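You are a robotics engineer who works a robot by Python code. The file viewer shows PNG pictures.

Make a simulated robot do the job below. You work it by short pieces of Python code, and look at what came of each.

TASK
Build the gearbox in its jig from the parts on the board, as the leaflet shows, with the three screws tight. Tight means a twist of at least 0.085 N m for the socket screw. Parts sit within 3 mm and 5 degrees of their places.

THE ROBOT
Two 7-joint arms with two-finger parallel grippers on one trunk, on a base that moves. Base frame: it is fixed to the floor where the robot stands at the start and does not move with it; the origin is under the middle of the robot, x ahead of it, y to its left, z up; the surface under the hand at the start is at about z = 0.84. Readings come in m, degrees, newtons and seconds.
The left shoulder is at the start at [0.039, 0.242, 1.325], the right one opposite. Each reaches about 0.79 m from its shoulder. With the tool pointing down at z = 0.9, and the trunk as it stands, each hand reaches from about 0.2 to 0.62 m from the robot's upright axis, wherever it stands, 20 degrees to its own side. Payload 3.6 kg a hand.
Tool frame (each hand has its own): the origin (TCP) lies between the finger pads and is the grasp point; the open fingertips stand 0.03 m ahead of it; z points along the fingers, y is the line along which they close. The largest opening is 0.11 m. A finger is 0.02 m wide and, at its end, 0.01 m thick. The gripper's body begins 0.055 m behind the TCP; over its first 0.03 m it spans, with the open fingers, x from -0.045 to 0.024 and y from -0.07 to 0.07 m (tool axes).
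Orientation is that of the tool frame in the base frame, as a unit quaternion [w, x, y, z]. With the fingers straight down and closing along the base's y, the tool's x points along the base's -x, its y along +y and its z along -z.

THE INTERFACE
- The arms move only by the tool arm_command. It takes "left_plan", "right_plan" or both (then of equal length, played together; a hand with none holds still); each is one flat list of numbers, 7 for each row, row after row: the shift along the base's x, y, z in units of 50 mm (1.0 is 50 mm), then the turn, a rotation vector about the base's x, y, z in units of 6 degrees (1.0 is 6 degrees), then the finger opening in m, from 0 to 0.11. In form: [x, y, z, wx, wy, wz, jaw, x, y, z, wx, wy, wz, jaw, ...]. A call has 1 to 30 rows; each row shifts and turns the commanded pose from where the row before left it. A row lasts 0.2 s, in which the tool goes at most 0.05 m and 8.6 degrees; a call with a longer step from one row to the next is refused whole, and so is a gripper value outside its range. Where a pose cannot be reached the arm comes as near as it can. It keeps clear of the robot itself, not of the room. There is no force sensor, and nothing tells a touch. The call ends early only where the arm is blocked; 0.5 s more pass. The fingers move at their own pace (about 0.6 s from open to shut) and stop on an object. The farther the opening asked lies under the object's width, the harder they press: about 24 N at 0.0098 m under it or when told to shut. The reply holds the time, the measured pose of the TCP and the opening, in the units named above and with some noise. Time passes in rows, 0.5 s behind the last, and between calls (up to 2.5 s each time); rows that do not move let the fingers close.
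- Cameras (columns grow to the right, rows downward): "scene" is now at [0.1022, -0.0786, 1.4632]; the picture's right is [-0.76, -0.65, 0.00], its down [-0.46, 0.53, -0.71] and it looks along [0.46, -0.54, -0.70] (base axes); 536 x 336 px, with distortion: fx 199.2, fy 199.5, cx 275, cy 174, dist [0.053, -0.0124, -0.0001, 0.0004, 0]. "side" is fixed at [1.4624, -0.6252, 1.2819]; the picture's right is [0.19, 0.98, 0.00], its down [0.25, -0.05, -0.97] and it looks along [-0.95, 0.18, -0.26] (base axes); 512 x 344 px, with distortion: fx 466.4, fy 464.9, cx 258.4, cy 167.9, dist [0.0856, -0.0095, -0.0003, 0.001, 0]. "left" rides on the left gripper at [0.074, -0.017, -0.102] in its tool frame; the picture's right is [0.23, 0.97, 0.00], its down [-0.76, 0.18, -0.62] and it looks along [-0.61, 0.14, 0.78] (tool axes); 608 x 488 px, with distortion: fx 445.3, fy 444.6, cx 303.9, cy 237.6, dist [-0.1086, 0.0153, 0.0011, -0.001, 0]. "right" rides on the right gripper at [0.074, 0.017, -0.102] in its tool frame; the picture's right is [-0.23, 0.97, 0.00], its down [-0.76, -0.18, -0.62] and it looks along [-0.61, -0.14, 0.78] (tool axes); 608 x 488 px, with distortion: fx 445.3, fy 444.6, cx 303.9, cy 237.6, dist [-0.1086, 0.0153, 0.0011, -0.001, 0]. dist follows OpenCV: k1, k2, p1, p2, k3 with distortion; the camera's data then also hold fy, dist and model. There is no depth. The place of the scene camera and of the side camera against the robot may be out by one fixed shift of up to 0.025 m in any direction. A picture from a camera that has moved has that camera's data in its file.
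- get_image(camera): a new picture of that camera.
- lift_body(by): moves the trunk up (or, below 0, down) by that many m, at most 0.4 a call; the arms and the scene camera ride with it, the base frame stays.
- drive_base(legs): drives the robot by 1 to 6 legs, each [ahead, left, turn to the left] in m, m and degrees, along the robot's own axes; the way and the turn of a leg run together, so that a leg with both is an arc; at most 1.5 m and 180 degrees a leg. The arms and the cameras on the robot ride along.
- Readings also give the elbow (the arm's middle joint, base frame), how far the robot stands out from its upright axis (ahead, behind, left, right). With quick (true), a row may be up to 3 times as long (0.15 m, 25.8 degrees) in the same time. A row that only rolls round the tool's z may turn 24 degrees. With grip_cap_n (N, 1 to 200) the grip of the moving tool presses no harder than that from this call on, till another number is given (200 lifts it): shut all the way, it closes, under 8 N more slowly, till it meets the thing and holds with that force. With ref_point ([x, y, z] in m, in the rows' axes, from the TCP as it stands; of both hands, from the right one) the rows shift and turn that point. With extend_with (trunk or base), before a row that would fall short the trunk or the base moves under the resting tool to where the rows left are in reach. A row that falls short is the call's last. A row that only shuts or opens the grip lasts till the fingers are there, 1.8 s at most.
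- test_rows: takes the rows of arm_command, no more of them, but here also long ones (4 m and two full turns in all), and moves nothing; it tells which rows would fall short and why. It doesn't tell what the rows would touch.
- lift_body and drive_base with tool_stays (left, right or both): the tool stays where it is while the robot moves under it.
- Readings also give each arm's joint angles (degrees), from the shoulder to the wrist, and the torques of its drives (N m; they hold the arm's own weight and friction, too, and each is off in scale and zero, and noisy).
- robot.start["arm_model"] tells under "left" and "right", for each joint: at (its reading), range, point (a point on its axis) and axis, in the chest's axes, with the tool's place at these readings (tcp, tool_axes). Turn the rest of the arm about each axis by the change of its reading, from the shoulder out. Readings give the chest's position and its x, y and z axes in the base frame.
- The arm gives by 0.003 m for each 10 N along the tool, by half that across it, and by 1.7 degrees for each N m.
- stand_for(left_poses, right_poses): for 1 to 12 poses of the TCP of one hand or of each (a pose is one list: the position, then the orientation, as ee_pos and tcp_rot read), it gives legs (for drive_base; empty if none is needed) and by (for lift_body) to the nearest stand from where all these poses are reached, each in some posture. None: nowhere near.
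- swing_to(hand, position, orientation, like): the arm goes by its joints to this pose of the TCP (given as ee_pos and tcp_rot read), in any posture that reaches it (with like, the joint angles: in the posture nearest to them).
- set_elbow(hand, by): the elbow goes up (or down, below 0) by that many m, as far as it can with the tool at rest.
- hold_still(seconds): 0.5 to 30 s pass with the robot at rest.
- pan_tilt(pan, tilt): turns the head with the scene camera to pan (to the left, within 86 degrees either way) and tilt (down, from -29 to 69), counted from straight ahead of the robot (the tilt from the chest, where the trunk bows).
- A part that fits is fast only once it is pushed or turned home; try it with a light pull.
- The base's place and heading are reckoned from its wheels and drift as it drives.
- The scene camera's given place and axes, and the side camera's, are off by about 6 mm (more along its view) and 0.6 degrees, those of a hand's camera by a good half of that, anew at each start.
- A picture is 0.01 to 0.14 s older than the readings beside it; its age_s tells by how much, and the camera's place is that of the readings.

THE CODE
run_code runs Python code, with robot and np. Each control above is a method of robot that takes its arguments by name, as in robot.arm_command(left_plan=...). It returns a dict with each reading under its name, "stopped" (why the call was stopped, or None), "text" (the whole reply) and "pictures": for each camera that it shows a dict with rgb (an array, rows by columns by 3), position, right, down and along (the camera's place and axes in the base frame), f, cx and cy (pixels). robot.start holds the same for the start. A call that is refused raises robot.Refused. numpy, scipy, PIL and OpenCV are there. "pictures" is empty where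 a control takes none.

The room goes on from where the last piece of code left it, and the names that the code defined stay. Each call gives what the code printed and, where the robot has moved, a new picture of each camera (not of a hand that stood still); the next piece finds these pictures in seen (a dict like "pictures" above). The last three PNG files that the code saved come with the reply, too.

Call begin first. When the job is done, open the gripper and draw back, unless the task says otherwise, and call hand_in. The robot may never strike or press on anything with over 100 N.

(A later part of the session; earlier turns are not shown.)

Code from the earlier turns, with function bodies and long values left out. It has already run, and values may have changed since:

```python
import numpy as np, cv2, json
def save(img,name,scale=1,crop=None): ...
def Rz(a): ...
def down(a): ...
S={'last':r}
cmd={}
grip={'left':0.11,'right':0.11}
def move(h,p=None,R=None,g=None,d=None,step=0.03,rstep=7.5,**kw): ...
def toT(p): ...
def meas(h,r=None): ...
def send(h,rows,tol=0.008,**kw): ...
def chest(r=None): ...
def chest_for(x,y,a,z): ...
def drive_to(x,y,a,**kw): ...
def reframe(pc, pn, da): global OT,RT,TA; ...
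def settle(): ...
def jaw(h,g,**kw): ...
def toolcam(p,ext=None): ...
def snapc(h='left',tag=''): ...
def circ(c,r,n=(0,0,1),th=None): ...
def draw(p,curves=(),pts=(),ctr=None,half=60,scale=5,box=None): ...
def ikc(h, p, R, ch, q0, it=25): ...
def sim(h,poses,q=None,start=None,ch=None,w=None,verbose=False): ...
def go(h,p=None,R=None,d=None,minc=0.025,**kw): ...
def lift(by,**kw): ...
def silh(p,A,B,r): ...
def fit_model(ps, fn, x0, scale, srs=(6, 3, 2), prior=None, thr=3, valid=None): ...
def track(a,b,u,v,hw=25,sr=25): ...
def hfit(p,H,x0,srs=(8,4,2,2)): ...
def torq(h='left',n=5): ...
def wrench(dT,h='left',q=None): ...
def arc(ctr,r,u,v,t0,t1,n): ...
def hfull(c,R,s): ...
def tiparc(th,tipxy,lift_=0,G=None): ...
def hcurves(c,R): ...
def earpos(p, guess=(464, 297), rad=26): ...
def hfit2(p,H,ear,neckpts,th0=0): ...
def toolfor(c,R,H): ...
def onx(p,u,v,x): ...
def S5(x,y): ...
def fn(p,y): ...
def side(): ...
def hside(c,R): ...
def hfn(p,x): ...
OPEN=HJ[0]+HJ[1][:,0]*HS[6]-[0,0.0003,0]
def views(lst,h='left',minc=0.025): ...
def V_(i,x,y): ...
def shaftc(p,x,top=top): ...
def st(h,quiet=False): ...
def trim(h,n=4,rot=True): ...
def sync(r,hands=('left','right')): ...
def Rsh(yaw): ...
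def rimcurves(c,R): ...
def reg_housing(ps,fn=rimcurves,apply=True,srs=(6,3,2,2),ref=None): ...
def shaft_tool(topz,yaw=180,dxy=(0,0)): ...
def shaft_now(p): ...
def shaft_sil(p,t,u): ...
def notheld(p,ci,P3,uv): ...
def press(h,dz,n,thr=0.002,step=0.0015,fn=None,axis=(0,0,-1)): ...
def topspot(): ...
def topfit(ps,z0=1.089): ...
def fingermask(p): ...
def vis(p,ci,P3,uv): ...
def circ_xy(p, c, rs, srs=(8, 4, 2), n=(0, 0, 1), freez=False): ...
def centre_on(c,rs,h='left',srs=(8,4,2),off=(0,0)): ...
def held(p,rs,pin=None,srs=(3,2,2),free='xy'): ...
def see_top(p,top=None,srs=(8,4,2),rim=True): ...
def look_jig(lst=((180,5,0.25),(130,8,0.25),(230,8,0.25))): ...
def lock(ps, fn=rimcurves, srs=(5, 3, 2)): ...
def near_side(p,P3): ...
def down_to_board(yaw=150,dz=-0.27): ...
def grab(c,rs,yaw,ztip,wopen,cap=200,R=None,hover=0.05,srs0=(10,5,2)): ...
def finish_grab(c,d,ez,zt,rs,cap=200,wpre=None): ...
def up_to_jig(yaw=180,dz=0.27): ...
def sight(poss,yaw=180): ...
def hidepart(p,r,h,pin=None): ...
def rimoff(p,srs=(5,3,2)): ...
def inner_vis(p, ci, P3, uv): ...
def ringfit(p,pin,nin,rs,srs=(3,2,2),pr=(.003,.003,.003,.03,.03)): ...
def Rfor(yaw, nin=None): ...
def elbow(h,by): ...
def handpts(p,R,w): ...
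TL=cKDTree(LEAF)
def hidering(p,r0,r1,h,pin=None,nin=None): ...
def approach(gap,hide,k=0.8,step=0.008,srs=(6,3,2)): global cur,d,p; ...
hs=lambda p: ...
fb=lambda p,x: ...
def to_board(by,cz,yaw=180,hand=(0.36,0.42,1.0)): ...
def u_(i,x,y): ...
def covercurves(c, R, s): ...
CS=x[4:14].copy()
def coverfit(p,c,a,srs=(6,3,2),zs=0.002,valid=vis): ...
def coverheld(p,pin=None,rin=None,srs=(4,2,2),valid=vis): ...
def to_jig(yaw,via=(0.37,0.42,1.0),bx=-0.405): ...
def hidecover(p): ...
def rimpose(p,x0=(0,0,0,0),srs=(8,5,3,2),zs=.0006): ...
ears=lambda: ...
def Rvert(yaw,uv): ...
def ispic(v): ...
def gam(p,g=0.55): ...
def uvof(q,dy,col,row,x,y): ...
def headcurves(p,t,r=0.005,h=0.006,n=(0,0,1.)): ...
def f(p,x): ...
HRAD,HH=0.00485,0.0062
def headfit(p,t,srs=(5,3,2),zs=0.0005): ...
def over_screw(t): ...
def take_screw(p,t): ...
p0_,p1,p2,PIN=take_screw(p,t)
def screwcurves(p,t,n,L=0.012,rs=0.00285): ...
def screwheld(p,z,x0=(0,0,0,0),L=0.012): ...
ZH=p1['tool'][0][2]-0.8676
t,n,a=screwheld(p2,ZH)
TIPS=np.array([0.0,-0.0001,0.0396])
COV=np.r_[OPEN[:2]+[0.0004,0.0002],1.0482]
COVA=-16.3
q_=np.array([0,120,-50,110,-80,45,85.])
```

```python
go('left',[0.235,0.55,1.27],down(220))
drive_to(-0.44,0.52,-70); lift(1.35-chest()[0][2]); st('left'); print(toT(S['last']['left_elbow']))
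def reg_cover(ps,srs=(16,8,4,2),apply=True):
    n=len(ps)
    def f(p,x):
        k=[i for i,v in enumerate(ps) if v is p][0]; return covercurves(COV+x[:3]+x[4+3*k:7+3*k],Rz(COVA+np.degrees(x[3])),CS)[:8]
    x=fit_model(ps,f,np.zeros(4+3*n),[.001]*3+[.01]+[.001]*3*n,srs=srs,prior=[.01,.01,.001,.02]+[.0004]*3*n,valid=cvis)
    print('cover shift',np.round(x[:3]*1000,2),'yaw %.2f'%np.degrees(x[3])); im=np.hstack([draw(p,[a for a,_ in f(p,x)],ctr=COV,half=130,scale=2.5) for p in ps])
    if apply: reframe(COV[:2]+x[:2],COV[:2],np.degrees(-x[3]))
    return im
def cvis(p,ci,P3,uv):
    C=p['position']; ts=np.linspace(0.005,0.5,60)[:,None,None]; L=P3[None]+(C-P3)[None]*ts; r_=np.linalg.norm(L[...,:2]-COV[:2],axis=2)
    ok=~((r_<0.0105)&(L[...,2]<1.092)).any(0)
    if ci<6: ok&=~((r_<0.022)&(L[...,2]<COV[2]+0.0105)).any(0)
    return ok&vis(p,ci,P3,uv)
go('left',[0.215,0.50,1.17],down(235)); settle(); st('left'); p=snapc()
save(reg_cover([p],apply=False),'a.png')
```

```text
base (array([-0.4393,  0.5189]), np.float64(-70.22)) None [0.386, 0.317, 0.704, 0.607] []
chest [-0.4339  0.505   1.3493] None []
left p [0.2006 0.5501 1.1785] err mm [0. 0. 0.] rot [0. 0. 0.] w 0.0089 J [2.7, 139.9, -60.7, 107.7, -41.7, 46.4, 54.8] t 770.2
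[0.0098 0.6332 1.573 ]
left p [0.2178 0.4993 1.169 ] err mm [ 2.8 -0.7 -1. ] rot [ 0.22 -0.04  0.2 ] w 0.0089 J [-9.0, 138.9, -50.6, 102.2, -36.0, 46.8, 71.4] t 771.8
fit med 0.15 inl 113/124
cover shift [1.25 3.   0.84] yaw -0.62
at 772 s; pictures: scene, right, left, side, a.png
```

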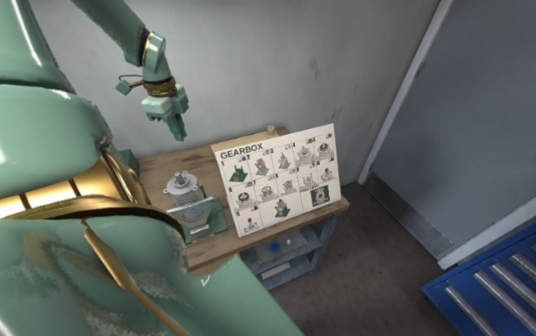

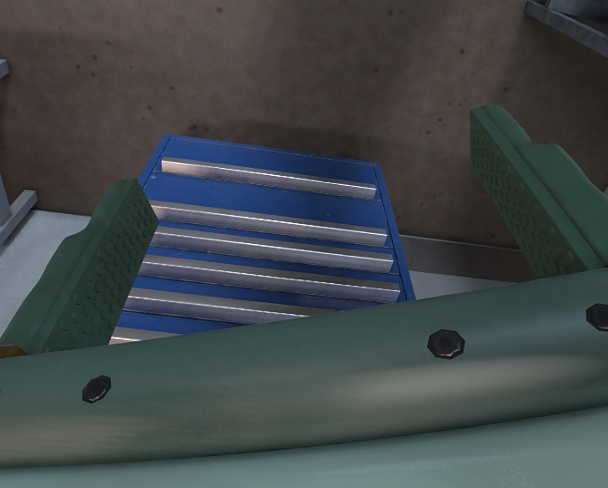

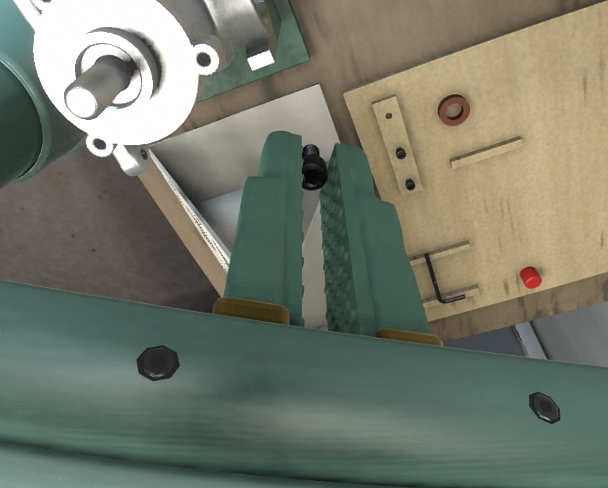

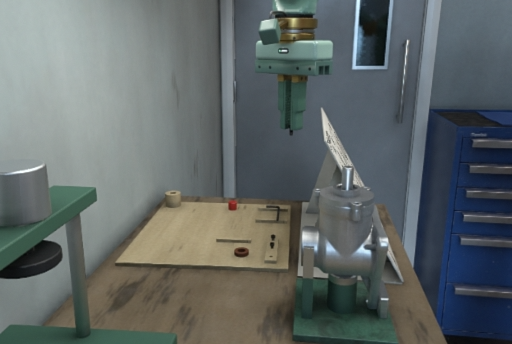

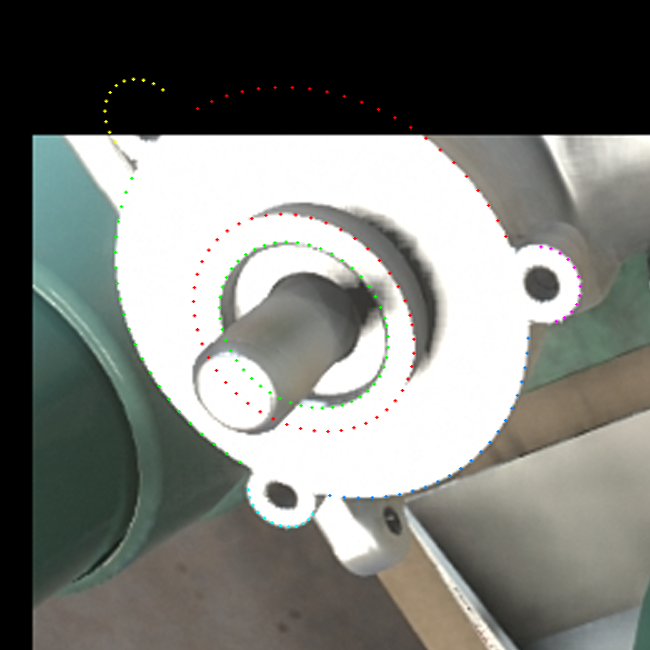

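```python
def reg_cover(ps,srs=(16,8,4,2),apply=True,kyaw=1.0):
    n=len(ps)
    def f(p,x):
        k=[i for i,v in enumerate(ps) if v is p][0]; return covercurves(COV+x[:3]+x[4+3*k:7+3*k],Rz(COVA+np.degrees(x[3])),CS)[:8]
    x=fit_model(ps,f,np.zeros(4+3*n),[.001]*3+[.01]+[.001]*3*n,srs=srs,prior=[.01,.01,.001,.02]+[.0004]*3*n,valid=cvis)
    print('cover shift',np.round(x[:3]*1000,2),'yaw %.2f'%np.degrees(x[3])); im=np.hstack([draw(p,[a for a,_ in f(p,x)],ctr=COV,half=130,scale=2.5) for p in ps])
    if apply: reframe(COV[:2]+x[:2],COV[:2],np.degrees(x[3])*kyaw)
    return im
reg_cover([p],kyaw=0.7)
elbow('left',-0.06)
def earfit(p,k,x0=(0,0,0,0),srs=(7,4,2,2),zs=0.0002):
    def f(p,x):
        L=covercurves(COV+x[:3],Rz(COVA+np.degrees(x[3])),CS)[:8]; return L
    x=fit_model([p],f,np.array(x0,float),[.001]*3+[.01],srs=srs,prior=[.004,.004,zs,.005],valid=cvis)
    a=np.radians(COVA+120*k)+x[3]; e=COV+x[:3]+0.0445*np.array([np.cos(a),np.sin(a),0]); t,R=p['tool']; d=e-(t+R@TIPS)
    print('cover off',np.round(x[:3]*1000,2),'%.2f'%np.degrees(x[3]),'hole - tip',np.round(d*1000,2)); return e,d,[a for a,_ in f(p,x)]+[circ(e,0.0035)]
K=0; YS=280
e=ears()[K]; pp=e+[0,0,0.0396+0.02]
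print(sim('left',[(pp+[0.01,0,0.03],down(YS)),(pp,down(YS))],verbose=True))
go('left',pp+[0.01,0,0.03],down(YS),minc=0.015); go('left',pp,minc=0.0); settle(); st('left'); p=snapc(); e,d,cur=earfit(p,K)
save(draw(p,cur,ctr=e,half=150,scale=3),'a.png')
```

```text
fit med 0.15 inl 113/124
cover shift [1.25 3.   0.84] yaw -0.62
frame -102.91331957235207 [ 0.3862 -0.121   0.    ] base (array([-0.4404,  0.5116]), np.float64(-69.79))
None [0.0456 0.6803 1.5038] []
left p [0.2168 0.4969 1.1688] err mm [ 2.7 -0.7 -1.2] rot [ 0.23 -0.04  0.2 ] w 0.0089 J [18.7, 123.5, -50.6, 102.2, -78.2, 67.4, 90.3] t 773.2
   [ 20. 127. -60. 112. -77.  55. 141.] [0.04 0.69 1.51] True 0.039
   [ 18. 124. -61. 113. -80.  50. 146.] [0.05 0.68 1.5 ] True 0.025
(True, 0.025, array([ 18., 124., -61., 113., -80.,  50., 146.]), 20)
left p [0.1742 0.5231 1.1061] err mm [ 1.7  0.7 -1.7] rot [-0.11 -0.02 -0.07] w 0.0089 J [18.0, 124.1, -61.4, 113.0, -78.8, 49.4, 145.5] t 775.9
fit med 0.12 inl 96/103
cover off [-0.39 -0.49  0.09] -0.33 hole - tip [ -1.27  -1.36 -18.49]
at 776 s; pictures: scene, left, side, a.png
```

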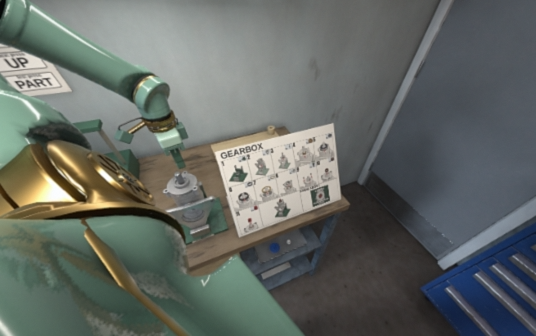

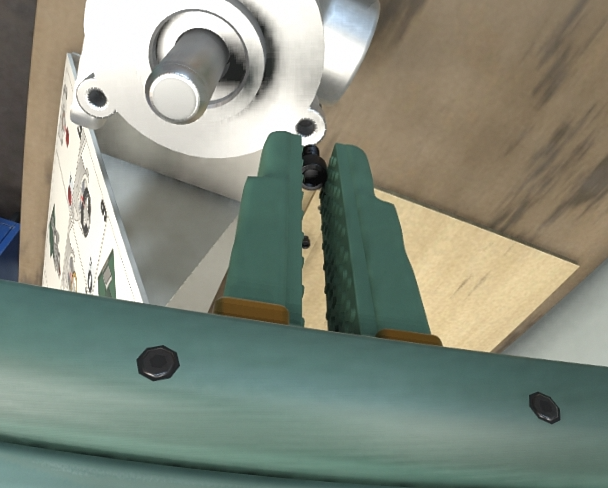

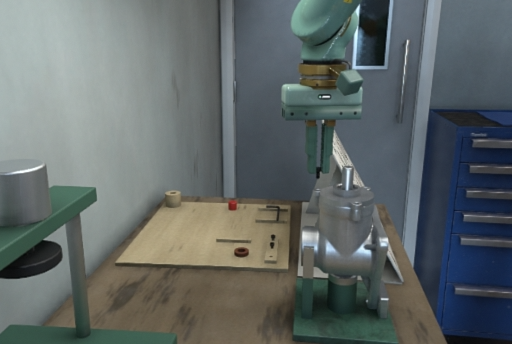

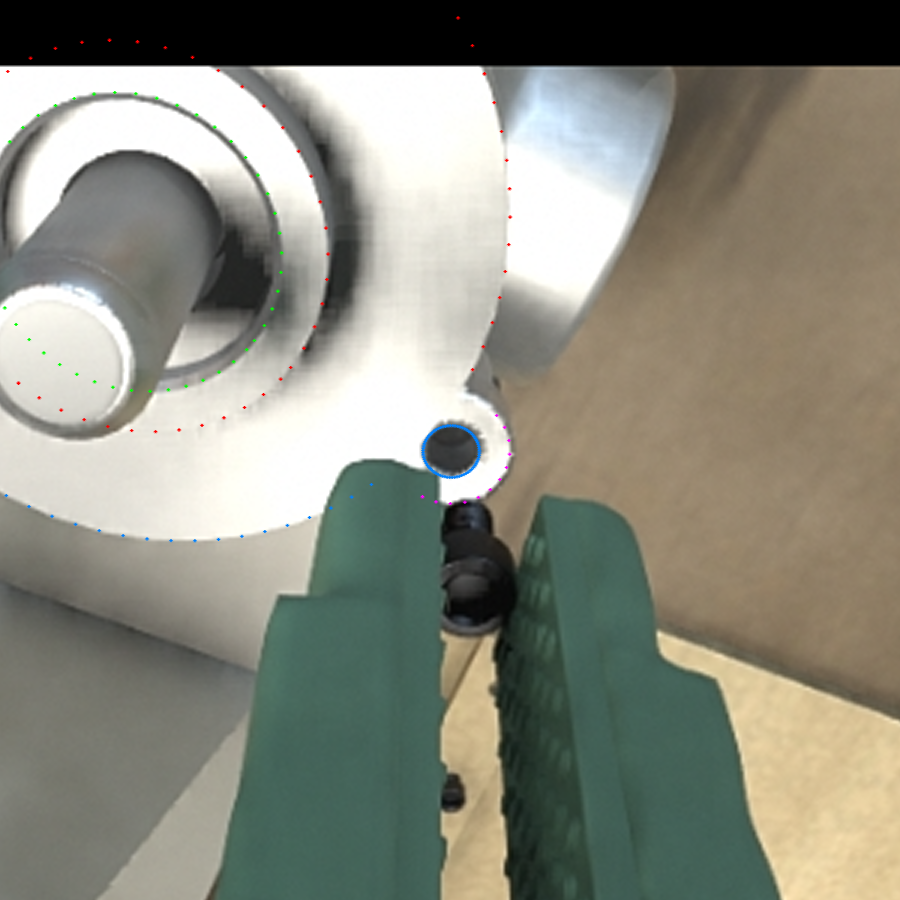

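```python
def near_hole(gap,k=0.8,step=0.005):
    global p,e,d,cur
    move('left',d=[d[0]*k,d[1]*k,d[2]+gap],step=step); settle(); st('left'); p=snapc(); e,d,cur=earfit(p,K)
near_hole(0.007,1.0); near_hole(0.002)
tp=p['tool'][0]+p['tool'][1]@TIPS
save(draw(gam(p,0.7),cur+[circ(tp,0.0028)],ctr=e,half=45,scale=9),'a.png')
```

```text
left p [0.1711 0.5202 1.097 ] err mm [-0.2 -0.8  0.7] rot [-0.11 -0.02 -0.07] w 0.0089 J [16.8, 122.6, -61.2, 112.9, -80.1, 48.0, 147.6] t 777.4
fit med 0.13 inl 90/97
cover off [-1.37 -0.97  0.66] -0.37 hole - tip [ 0.03  1.18 -7.69]
left p [0.1714 0.5218 1.0906] err mm [ 0.1 -0.2 -0. ] rot [-0.11 -0.02 -0.07] w 0.0089 J [16.5, 122.0, -61.6, 112.7, -80.5, 47.2, 148.1] t 778.7
fit med 0.16 inl 94/100
cover off [-1.07 -0.08  0.47] -0.31 hole - tip [ 0.12  0.17 -2.12]
at 779 s; pictures: scene, left, side, a.png
```

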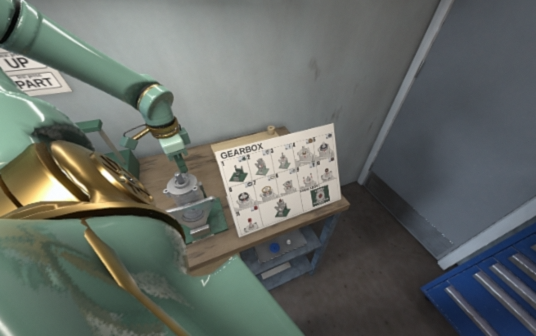

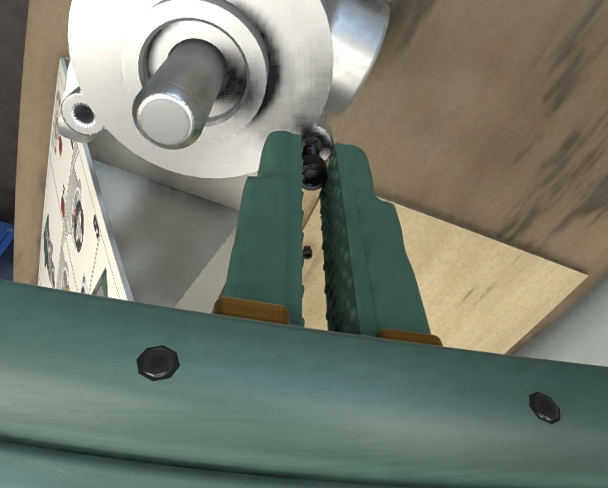

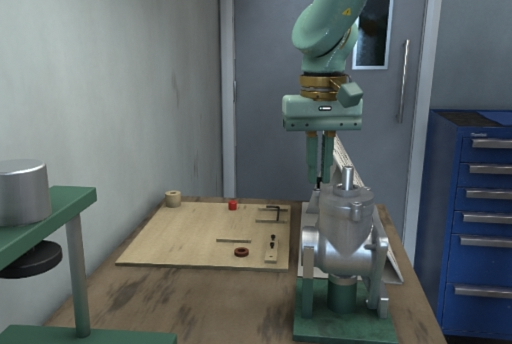

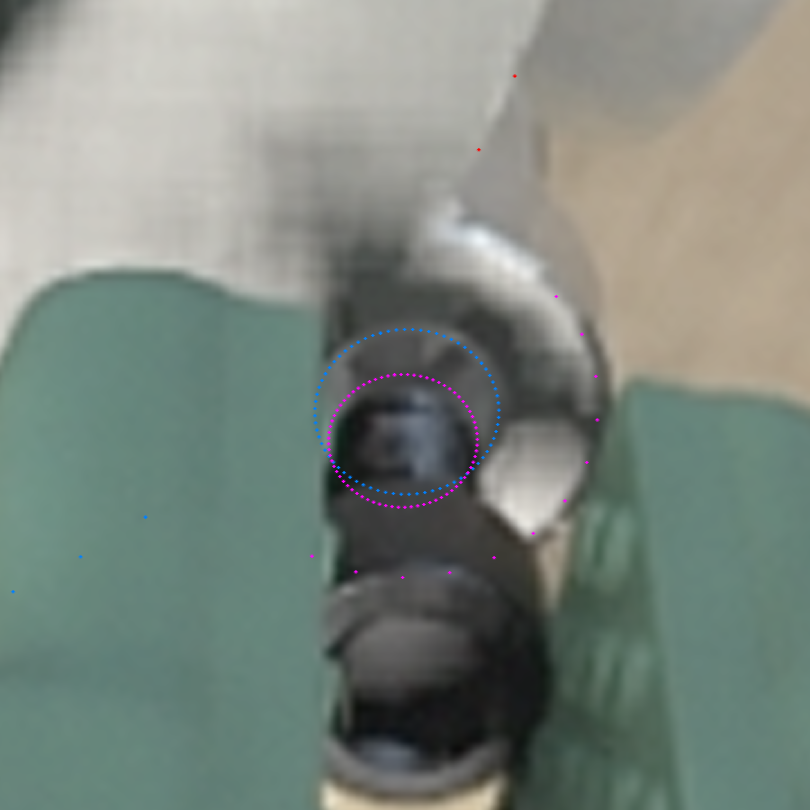

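```python
def sink(dz,n,stop=0.0008):
    global p,e,d,cur
    z0=d[2]; tot=0
    for i in range(n):
        move('left',d=[0,0,-dz],step=0.001); settle(); p=snapc(); e,d,cur=earfit(p,K); tot+=dz; lag=z0+tot-d[2]
        print('   lag %.2f'%(lag*1000),'err',np.round((meas('left')[0]-cmd['left'][0])*1000,1))
        if lag>stop: return True
    return False
hit=sink(0.002,7,stop=0.0012)
save(draw(gam(p,0.7),cur,ctr=e,half=45,scale=9),'a.png')
```

```text
fit med 0.18 inl 97/107
cover off [ 0.09 -0.6   0.57] -0.35 hole - tip [ 0.15 -0.83  0.29]
   lag -0.41 err [ 1.6  0.2 -0.7]
fit med 0.20 inl 105/113
cover off [ 0.55 -0.96 -0.37] -0.43 hole - tip [-0.24 -0.43  2.06]
   lag -0.18 err [ 2.  -0.8 -1.4]
fit med 0.19 inl 104/109
cover off [-0.49  0.12  0.54] -0.27 hole - tip [-0.85 -0.65  4.33]
   lag -0.45 err [ 1.2  1.2 -0.2]
fit med 0.18 inl 103/108
cover off [-1.    0.34  0.03] -0.04 hole - tip [-0.55 -1.04  6.47]
   lag -0.60 err [ 0.8  2.1 -1.2]
fit med 0.19 inl 101/109
cover off [-0.48 -1.05  0.07] 0.10 hole - tip [ 0.19 -0.84  8.35]
   lag -0.47 err [ 0.3  0.1 -1.5]
fit med 0.23 inl 103/110
cover off [-0.47 -1.02  0.04] 0.08 hole - tip [ 0.19 -0.87  8.35]
   lag 1.53 err [0.3 0.1 0.5]
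at 786 s; pictures: scene, left, side, a.png
```

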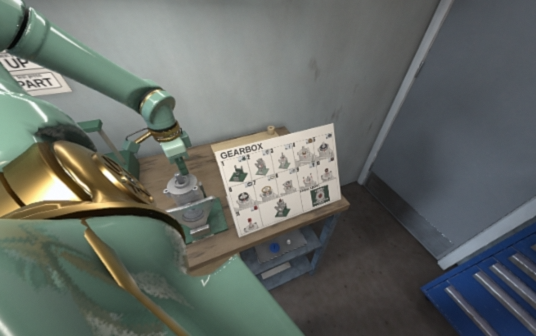

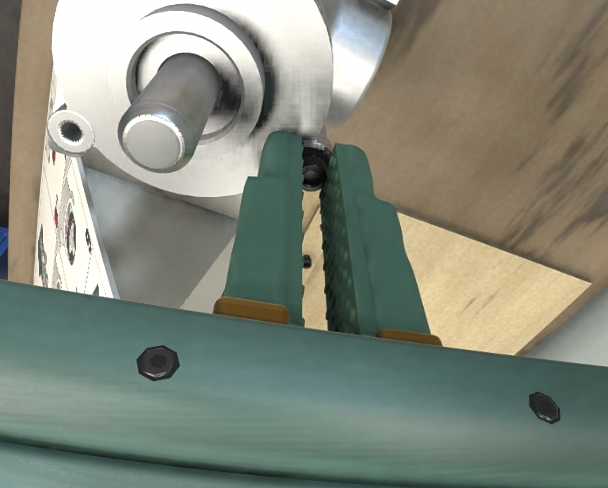

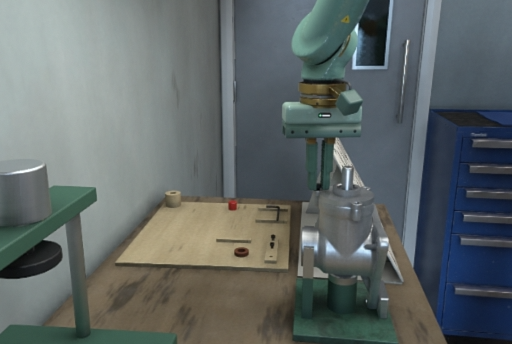

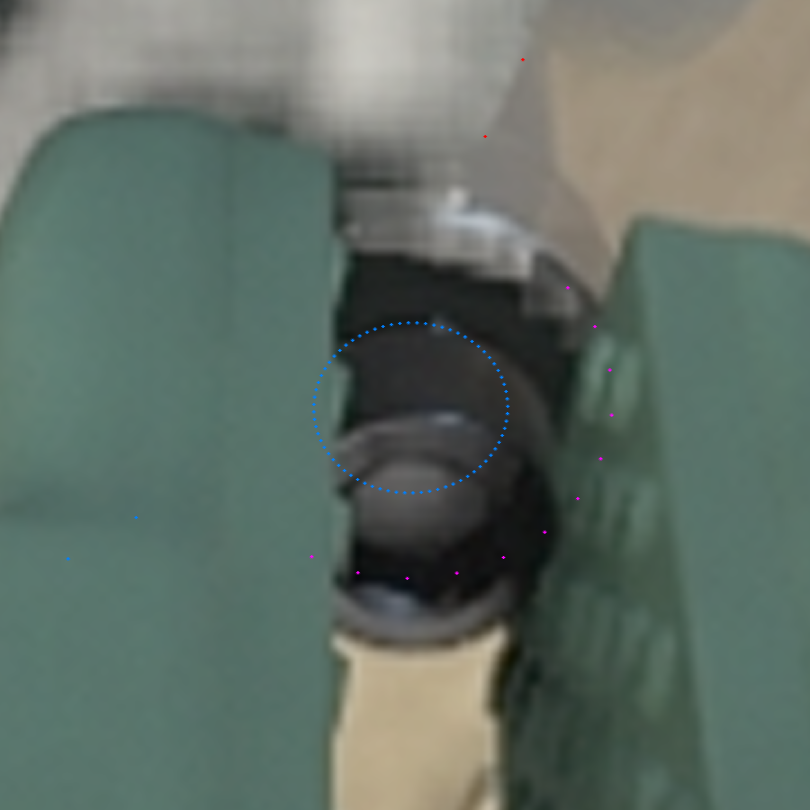

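```python
move('left',d=[0,0,0.0022],step=0.001); move('left',d=[-0.0003,-0.0011,0],step=0.001); settle(); p=snapc(); e,d,cur=earfit(p,K)
hit=sink(0.001,3,stop=0.0008)
t_,n_,a=screwheld(p,ZH)
save(np.hstack([a,draw(gam(p,0.7),cur,ctr=e,half=35,scale=10)]),'a.png')
```

```text
fit med 0.21 inl 101/108
cover off [-0.62 -1.26 -0.01] 0.08 hole - tip [ 0.19 -0.88  8.28]
fit med 0.19 inl 97/105
cover off [-0.42 -1.04 -0.08] -0.05 hole - tip [ 0.19 -0.87  8.41]
   lag 0.87 err [ 0.7  0.8 -0.7]
fit med 0.15 inl 15/17
head [-0.12 -0.88 21.45] tilt [  5.  -13.5] tip [-1.66  3.27 39.1 ]
at 789 s; pictures: scene, side, a.png
```

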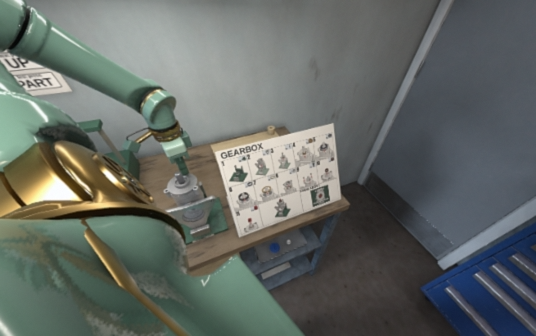

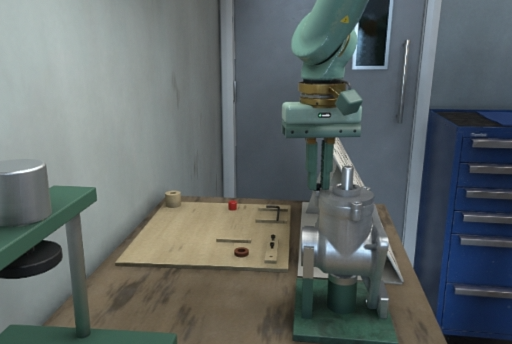

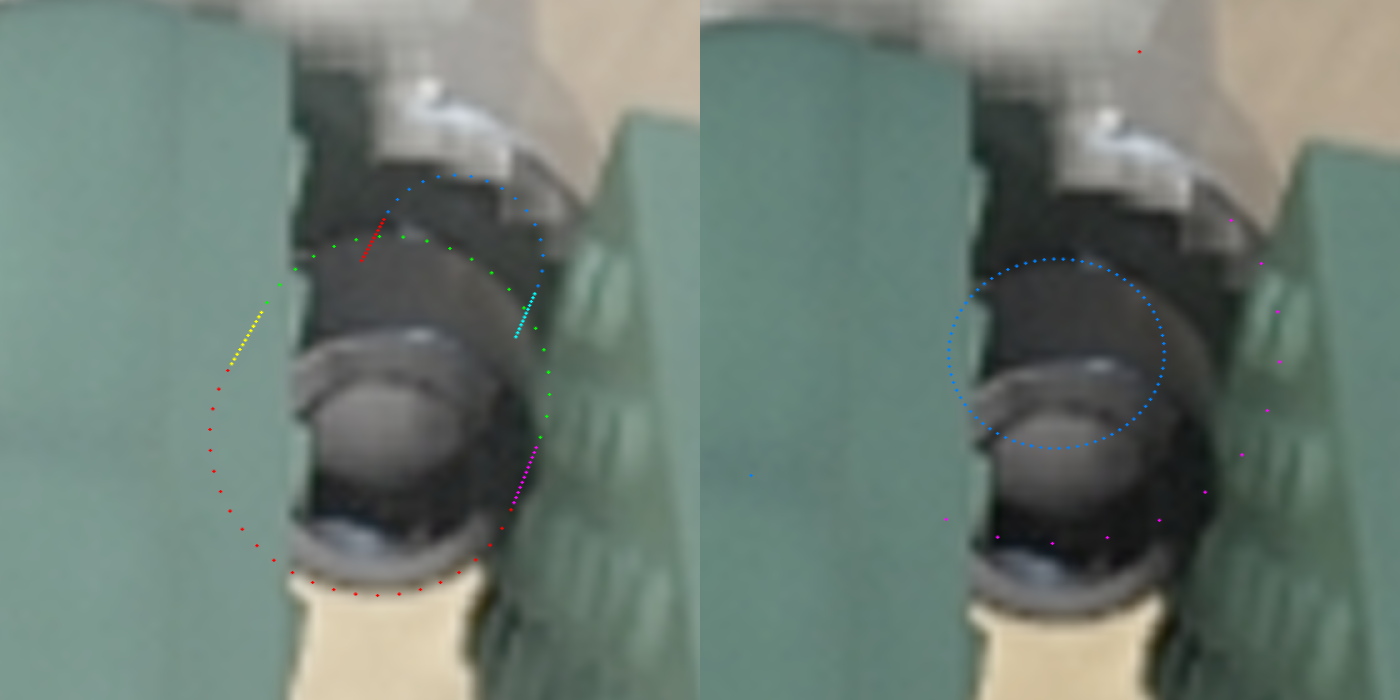

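```python
T0,sd=torq(n=6); print('T0',np.round(T0,3),np.round(sd,3))
def turn(deg,dz=0,rstep=7.5):
    move('left',R=Rz(-deg)@cmd['left'][1],d=[0,0,-dz],rstep=rstep)
for i in range(3):
    turn(40,0.0002); settle(); st('left'); p=snapc(); e,d,cur=earfit(p,K); print('   T',S['last']['left_joint torques'])
save(draw(gam(p,0.7),cur,ctr=e,half=150,scale=3),'a.png')
```

```text
T0 [ 3.833 12.857  5.39  -1.685 -0.087 -0.43   0.092] [0.207 0.181 0.232 0.225 0.026 0.026 0.022]
left p [0.1718 0.5219 1.0784] err mm [ 0.8  1.  -1.2] rot [ 0.31 -0.28  0.1 ] w 0.0088 J [16.4, 120.3, -61.8, 112.5, -83.6, 47.0, 110.9] t 794.2
fit med 0.18 inl 98/104
cover off [-0.37 -1.25 -0.32] 0.01 hole - tip [-0.02 -0.57  8.64]
   T [2.8, 11.24, 4.1, 0.2, 0.4, 0.14, 0.01]
left p [0.172  0.5219 1.0782] err mm [ 1.1  1.1 -1.2] rot [ 0.14 -0.47  0.05] w 0.0088 J [17.7, 120.0, -62.5, 112.5, -84.5, 47.5, 70.8] t 796.2
fit med 0.14 inl 70/77
cover off [-0.05 -0.2  -0.34] -0.21 hole - tip [ 0.06 -0.42  8.88]
   T [1.94, 10.71, 4.01, 0.24, 0.23, 0.18, 0.1]
left p [0.1719 0.5217 1.0781] err mm [ 0.9  0.8 -1.1] rot [-0.1  -0.24 -0.27] w 0.0088 J [19.9, 119.4, -63.7, 112.5, -85.8, 48.6, 30.8] t 798.4
fit med 0.14 inl 27/30
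cover off [-0.1  -0.75 -0.68] -0.60 hole - tip [-0.28 -0.17  8.32]
   T [2.26, 11.48, 3.79, -0.01, 0.26, 0.46, 0.09]
at 798 s; pictures: scene, left, side, a.png
```

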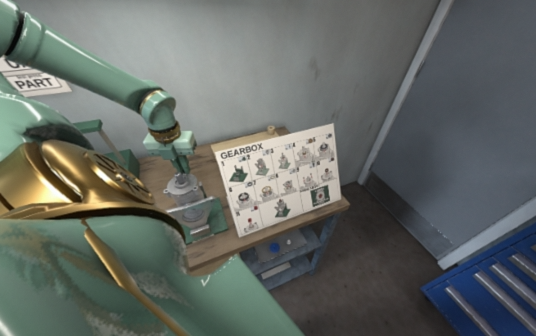

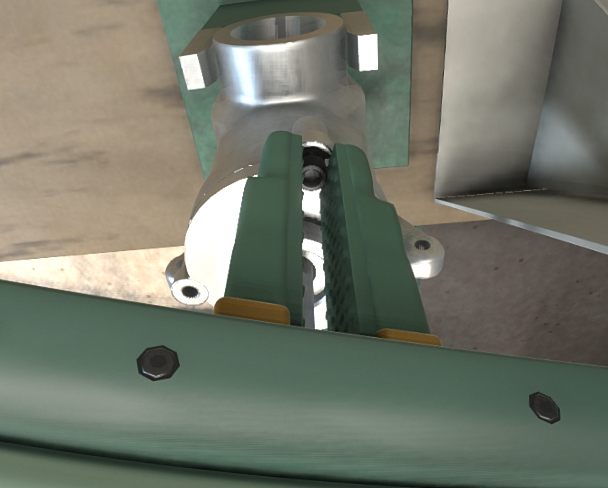

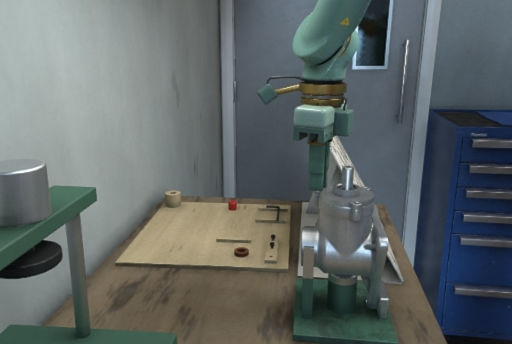

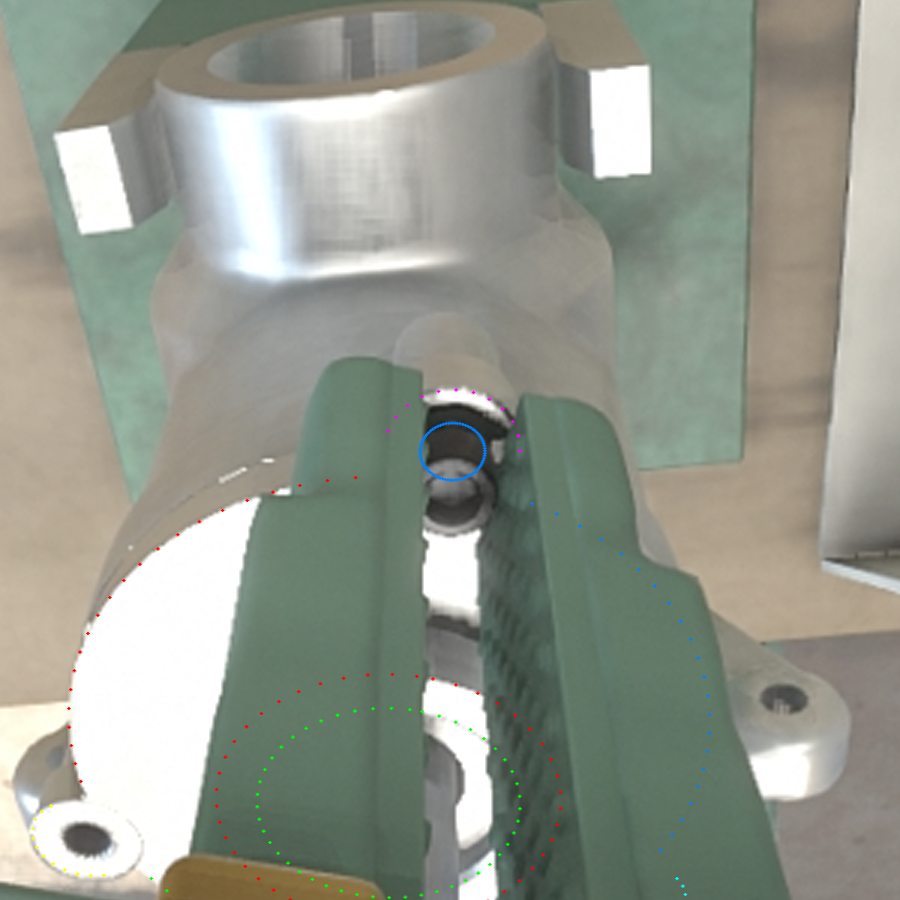

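```python
for i in range(3):
    turn(62,0.0002); settle(); st('left'); p=snapc(); e,d,cur=earfit(p,K); print('   T',S['last']['left_joint torques'])
a=draw(gam(p,0.7),cur,ctr=e,half=150,scale=2.5)
z0=d[2]; move('left',d=[0,0,0.0025],step=0.001); settle(); st('left'); p=snapc(); e,d,cur=earfit(p,K); print('rise',(z0-d[2])*1000,S['last']['left_joint torques'])
move('left',d=[0,0,-0.0025],step=0.001); settle(); st('left')
save(np.hstack([a,draw(gam(p,0.7),cur,ctr=e,half=150,scale=2.5)]),'a.png')
```

```text
left p [0.1704 0.5215 1.078 ] err mm [-0.6  0.6 -1. ] rot [ 0.02 -0.11 -0.02] w 0.0088 J [20.6, 119.1, -64.0, 112.2, -86.2, 49.4, -31.5] t 801.0
fit med 0.15 inl 76/84
cover off [-0.89 -0.7   0.1 ] 0.03 hole - tip [ 0.22 -0.15  9.06]
   T [2.62, 12.65, 3.9, -1.71, -0.29, 0.15, 0.11]
left p [0.1701 0.5216 1.0778] err mm [-0.9  0.7 -1. ] rot [-0.25 -0.03  0.17] w 0.0088 J [22.7, 118.8, -65.0, 112.4, -87.3, 50.5, -93.3] t 803.6
fit med 0.27 inl 107/112
cover off [-1.67 -1.17 -0.1 ] 0.01 hole - tip [ 0.35 -0.19  9.3 ]
   T [3.07, 12.21, 4.89, -0.99, 0.09, -0.09, 0.1]
left p [0.1714 0.5208 1.0787] err mm [ 0.4 -0.1  0.1] rot [-0.12  0.34 -0.16] w 0.0088 J [23.1, 118.6, -65.2, 112.1, -86.8, 51.0, -156.3] t 806.2
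fit med 0.11 inl 60/62
cover off [-1.09 -1.62 -0.12] 0.02 hole - tip [ 0.36 -0.33  9.46]
   T [3.97, 13.37, 5.45, -1.09, -0.15, -0.19, 0.05]
left p [0.1715 0.5208 1.0787] err mm [ 0.5 -0.1 -2.4] rot [-0.11  0.5  -0.01] w 0.0088 J [23.1, 118.7, -65.1, 112.1, -86.8, 51.1, -156.3] t 807.3
fit med 0.13 inl 59/63
cover off [-1.1  -1.93  0.31] 0.03 hole - tip [ 0.4  -0.37  9.43]
rise 0.025188498147921123 [4.47, 15.11, 6.69, -2.32, -0.17, -0.13, 0.03]
left p [0.1715 0.5208 1.0787] err mm [ 0.5 -0.1  0.1] rot [-0.12  0.34 -0.01] w 0.0089 J [23.0, 118.6, -65.2, 112.0, -86.8, 51.0, -156.3] t 808.7
at 809 s; pictures: scene, left, side, a.png
```

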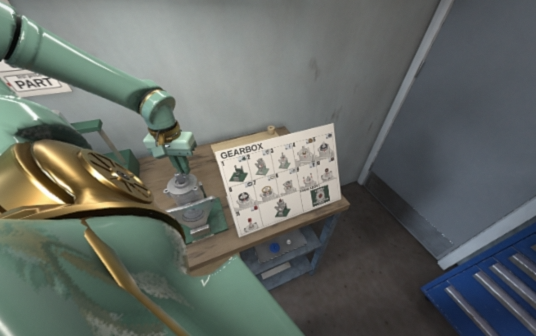

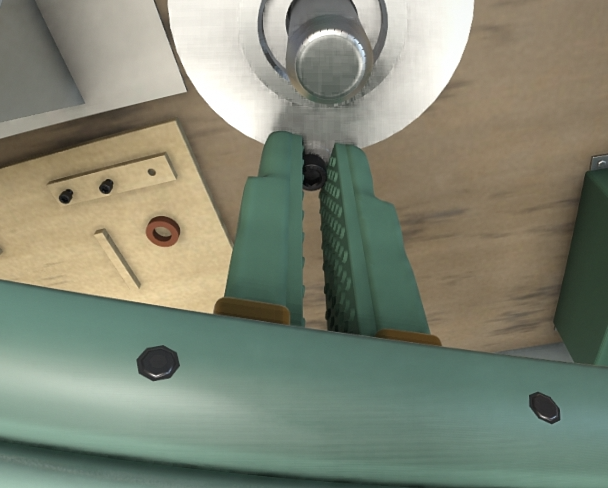

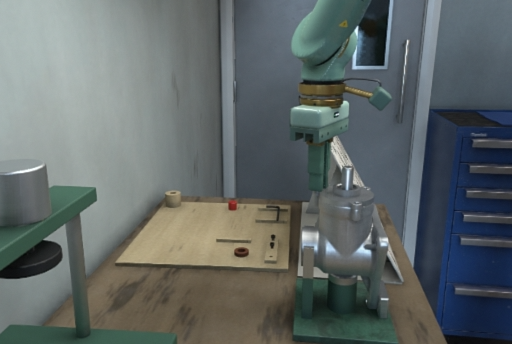

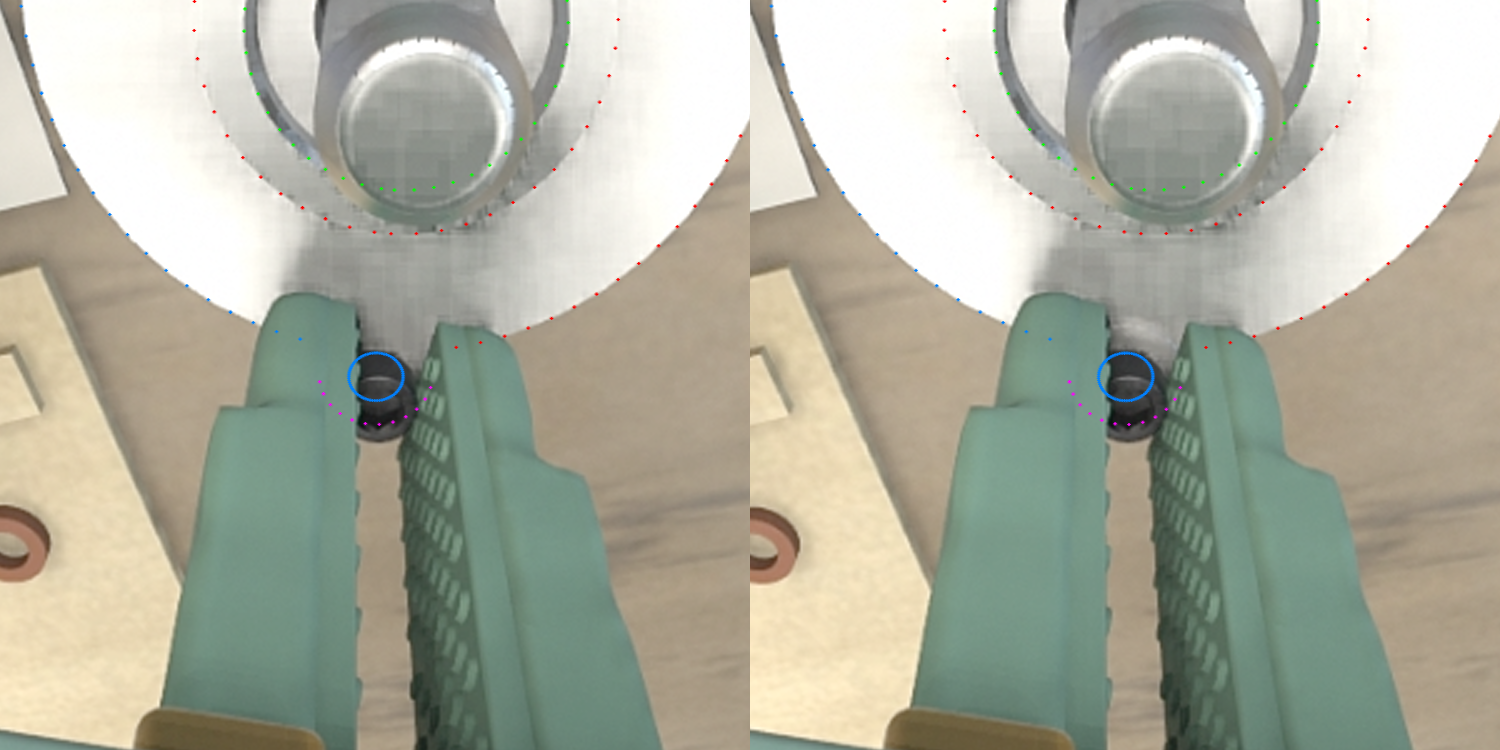

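```python
def j7(): return S['last']['left_joint angles'][6]
def roll(deg,g=None,rstep=20):
    # pure roll about the tool's axis; deg>0 is anticlockwise from above
    R=cmd['left'][1]; ax=-R[:,2]; n=int(np.ceil(abs(deg)/rstep)); g=grip['left'] if g is None else g
    return send('left',[[0,0,0,*(ax*deg/n/6),g]]*n)
def turn(deg,dz=0,rstep=7.5):
    ax=-cmd['left'][1][:,2]; n=int(np.ceil(abs(deg)/rstep))
    return send('left',[[0,0,-dz/n/0.05,*(-ax*deg/n/6),grip['left']]]*n)
def t7(n=6):
    T=[S['last']['left_joint torques'][6]]
    for i in range(n-1): settle(); T.append(S['last']['left_joint torques'][6])
    return np.array(T)
def hexpic(p,half=22,scale=12,g=0.45):
    return draw(gam(toolcam(p),g),[],ctr=np.array([0,0,0.0235]),half=half,scale=scale)
def avgpic(n=3):
    ps=[snapc() for _ in range(n)]; q=dict(ps[0]); q['rgb']=np.mean([a['rgb'] for a in ps],0).astype(np.uint8); return q
def rewind(tipgap=0.0019,j=160):
    global p,e,d,cur
    jaw('left',0.0145); move('left',d=[0,0,0.0012]); roll(j-j7()); settle(); p=snapc(); e,d,cur=earfit(p,K)
    gap=0.0114-d[2]; move('left',d=[0,0,tipgap-gap],step=0.001); settle(); p=avgpic(); e,d,cur=earfit(p,K); print('  tip gap %.2f'%((0.0114-d[2])*1000),'j7',j7()); return p
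IM=[]
for s in range(2):
    p=rewind(); IM.append(hexpic(p))
    jaw('left',0.0); settle(); IM.append(hexpic(avgpic()))
    turn(155,0.0004); a_=t7(4); turn(155,0.0004); b_=t7(4); st('left'); print('  T7',a_,b_); p=avgpic(); e,d,cur=earfit(p,K); IM.append(hexpic(p))
save(np.vstack([np.hstack(IM[:3]),np.hstack(IM[3:])]),'a.png')
```

```text
fit med 0.20 inl 97/110
cover off [-0.68 -1.11 -0.18] -0.36 hole - tip [-0.24 -0.63  8.04]
fit med 0.23 inl 93/105
cover off [-0.93 -1.04 -0.39] -0.35 hole - tip [-0.33 -0.32  9.49]
  tip gap 1.91 j7 160.0
left p [0.1717 0.5203 1.0777] err mm [ 0.7 -0.6  0.1] rot [ 0.16 -0.01 -0.31] w 0.0086 J [22.4, 118.6, -64.8, 112.2, -87.4, 50.6, -149.4] t 828.7
  T7 [0.08 0.15 0.16 0.06] [0.03 0.06 0.05 0.06]
fit med 0.19 inl 65/68
cover off [-1.19 -1.75  0.28] -0.15 hole - tip [-0.14 -0.44 10.07]
fit med 0.22 inl 92/104
cover off [ 0.35 -0.99 -0.75] -0.34 hole - tip [0.16 0.01 8.91]
fit med 0.22 inl 92/106
cover off [ 0.32 -0.96 -0.71] -0.37 hole - tip [0.18 0.11 8.89]
  tip gap 2.51 j7 159.5
left p [0.1732 0.5224 1.0792] err mm [2.2 1.5 1.8] rot [ 0.09  0.08 -0.07] w 0.0087 J [22.6, 118.4, -64.9, 112.0, -87.4, 50.8, -149.9] t 848.0
  T7 [ 0.06 -0.07  0.12  0.17] [0.05 0.07 0.05 0.08]
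fit med 0.18 inl 63/65
cover off [-0.3  -0.1   0.32] 0.01 hole - tip [-0.21 -0.02  9.51]
at 848 s; pictures: scene, left, side, a.png
```

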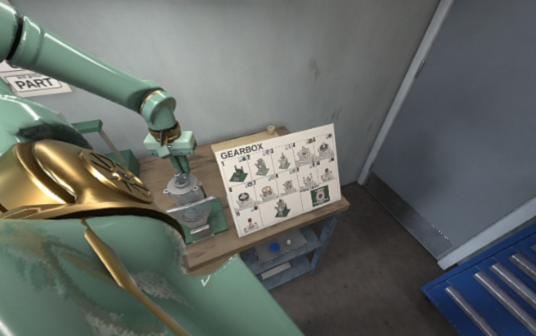

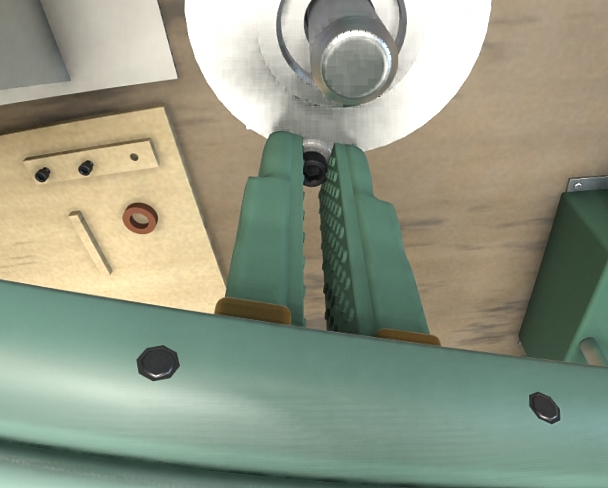

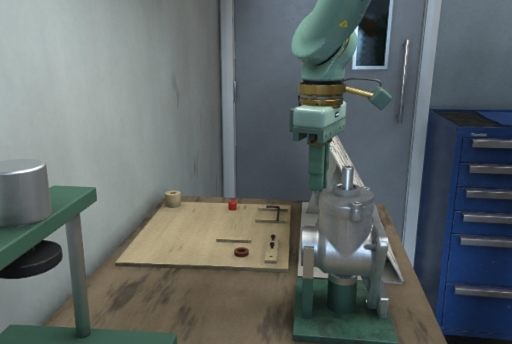

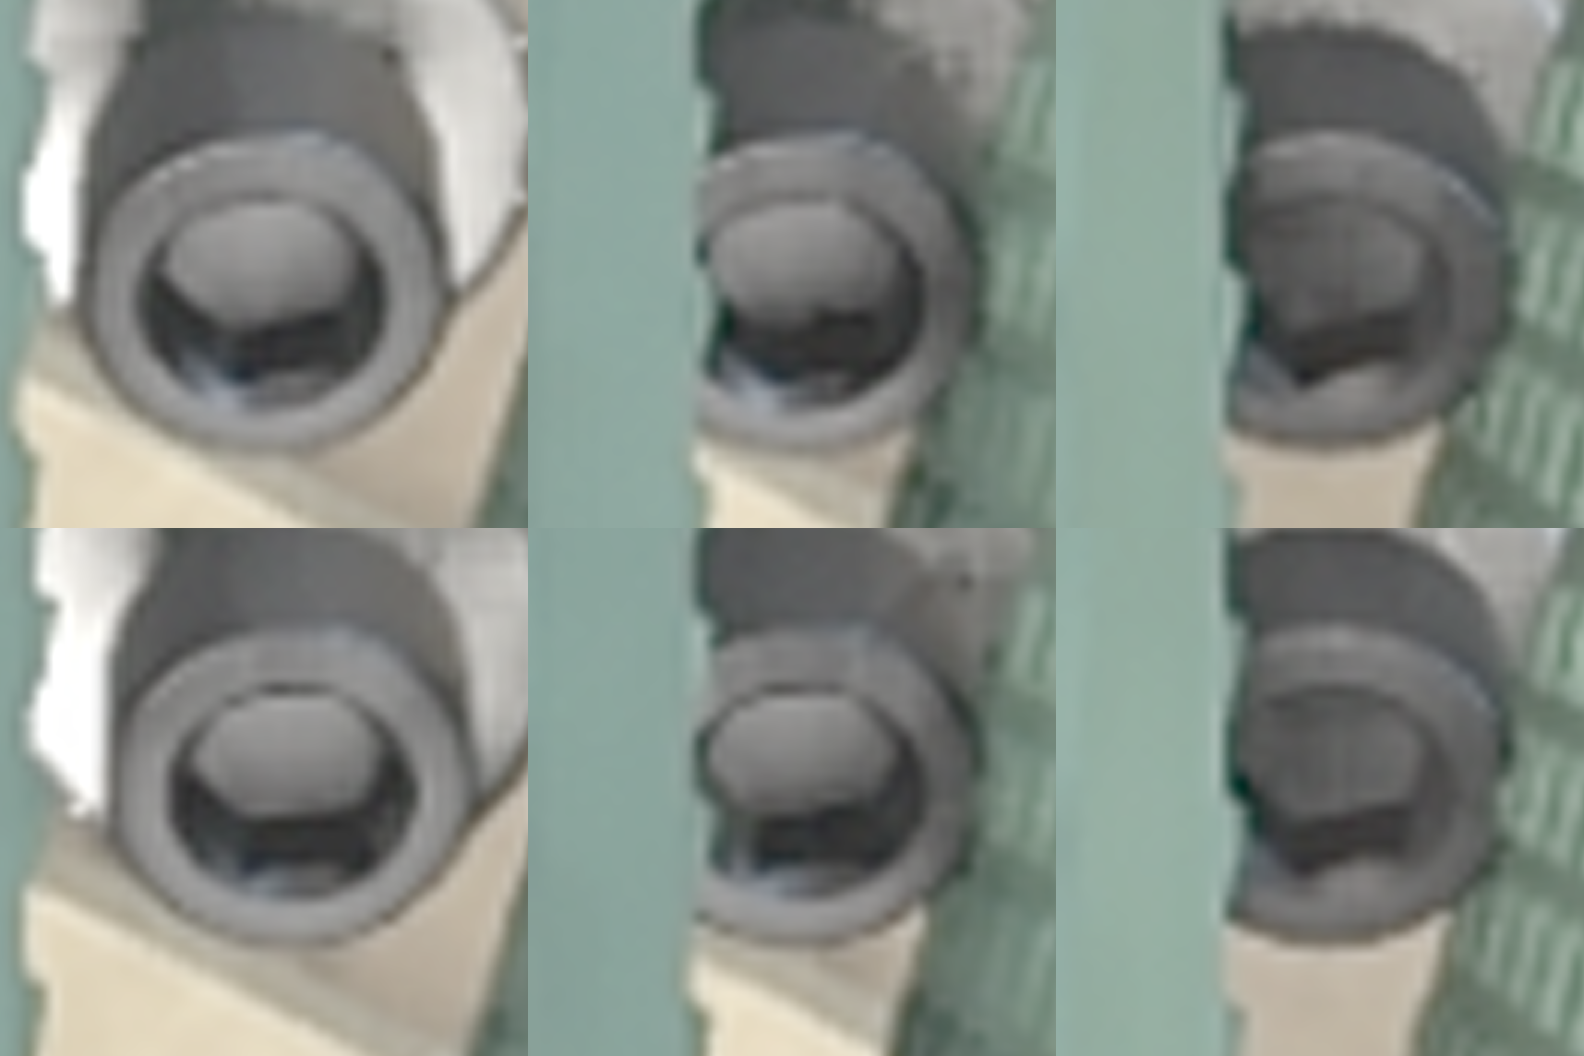

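```python
def rewind(tipgap=0.0016,j=160,tol=0.0003):
    global p,e,d,cur
    jaw('left',0.0145); move('left',d=[0,0,0.002]); roll(j-j7()); settle(); p=snapc(); e,d,cur=earfit(p,K)
    for it in range(4):
        gap=0.0114-d[2]
        if gap<tipgap+tol: break
        move('left',d=[0,0,max(tipgap-gap,-0.002)*(1 if it else 0.9)],step=0.001); settle(); p=avgpic(); e,d,cur=earfit(p,K)
    print('  tip gap %.2f'%((0.0114-d[2])*1000),'j7',j7()); return p
p=rewind(0.0015); IM=[hexpic(p,scale=9)]
jaw('left',0.0); settle(); IM.append(hexpic(avgpic(),scale=9))
for i in range(6):
    turn(52,0.00012); a_=t7(12); print(i,'j7',j7(),'T7 %.3f'%a_.mean(),np.round(a_[:4],2),S['last']['left_grip_width']); IM.append(hexpic(avgpic(),scale=9))
st('left'); p=avgpic(); e,d,cur=earfit(p,K)
save(np.vstack([np.hstack(IM[:4]),np.hstack(IM[4:])]),'a.png')
```

```text
fit med 0.22 inl 93/106
cover off [-0.89 -0.96  0.86] -0.38 hole - tip [ 0.2  -0.78  7.96]
fit med 0.19 inl 92/101
cover off [-1.01 -1.68  0.3 ] -0.30 hole - tip [ 0.12 -0.54  9.27]
fit med 0.23 inl 93/103
cover off [-1.05 -1.68  0.33] -0.32 hole - tip [-0.04 -0.38  9.6 ]
  tip gap 1.80 j7 159.4
0 j7 107.8 T7 0.061 [0.14 0.04 0.14 0.03] 0.0087
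1 j7 56.5 T7 0.066 [0.13 0.04 0.15 0.04] 0.0086
2 j7 4.5 T7 0.048 [0.02 0.09 0.04 0.09] 0.0086
3 j7 -48.0 T7 0.077 [ 0.09  0.02 -0.02  0.03] 0.0086
4 j7 -100.2 T7 0.041 [ 0.03 -0.03  0.12  0.  ] 0.0085
5 j7 -151.6 T7 0.048 [0.08 0.09 0.07 0.11] 0.0085
left p [0.1713 0.521  1.0782] err mm [0.4 0.1 1.9] rot [-0.   -0.    0.04] w 0.0085 J [22.1, 118.8, -64.6, 112.4, -87.3, 50.5, -151.6] t 901.2
fit med 0.13 inl 54/58
cover off [-0.97 -1.57  0.04] 0.00 hole - tip [-0.07 -0.19  9.99]
at 901 s; pictures: scene, side, a.png
```

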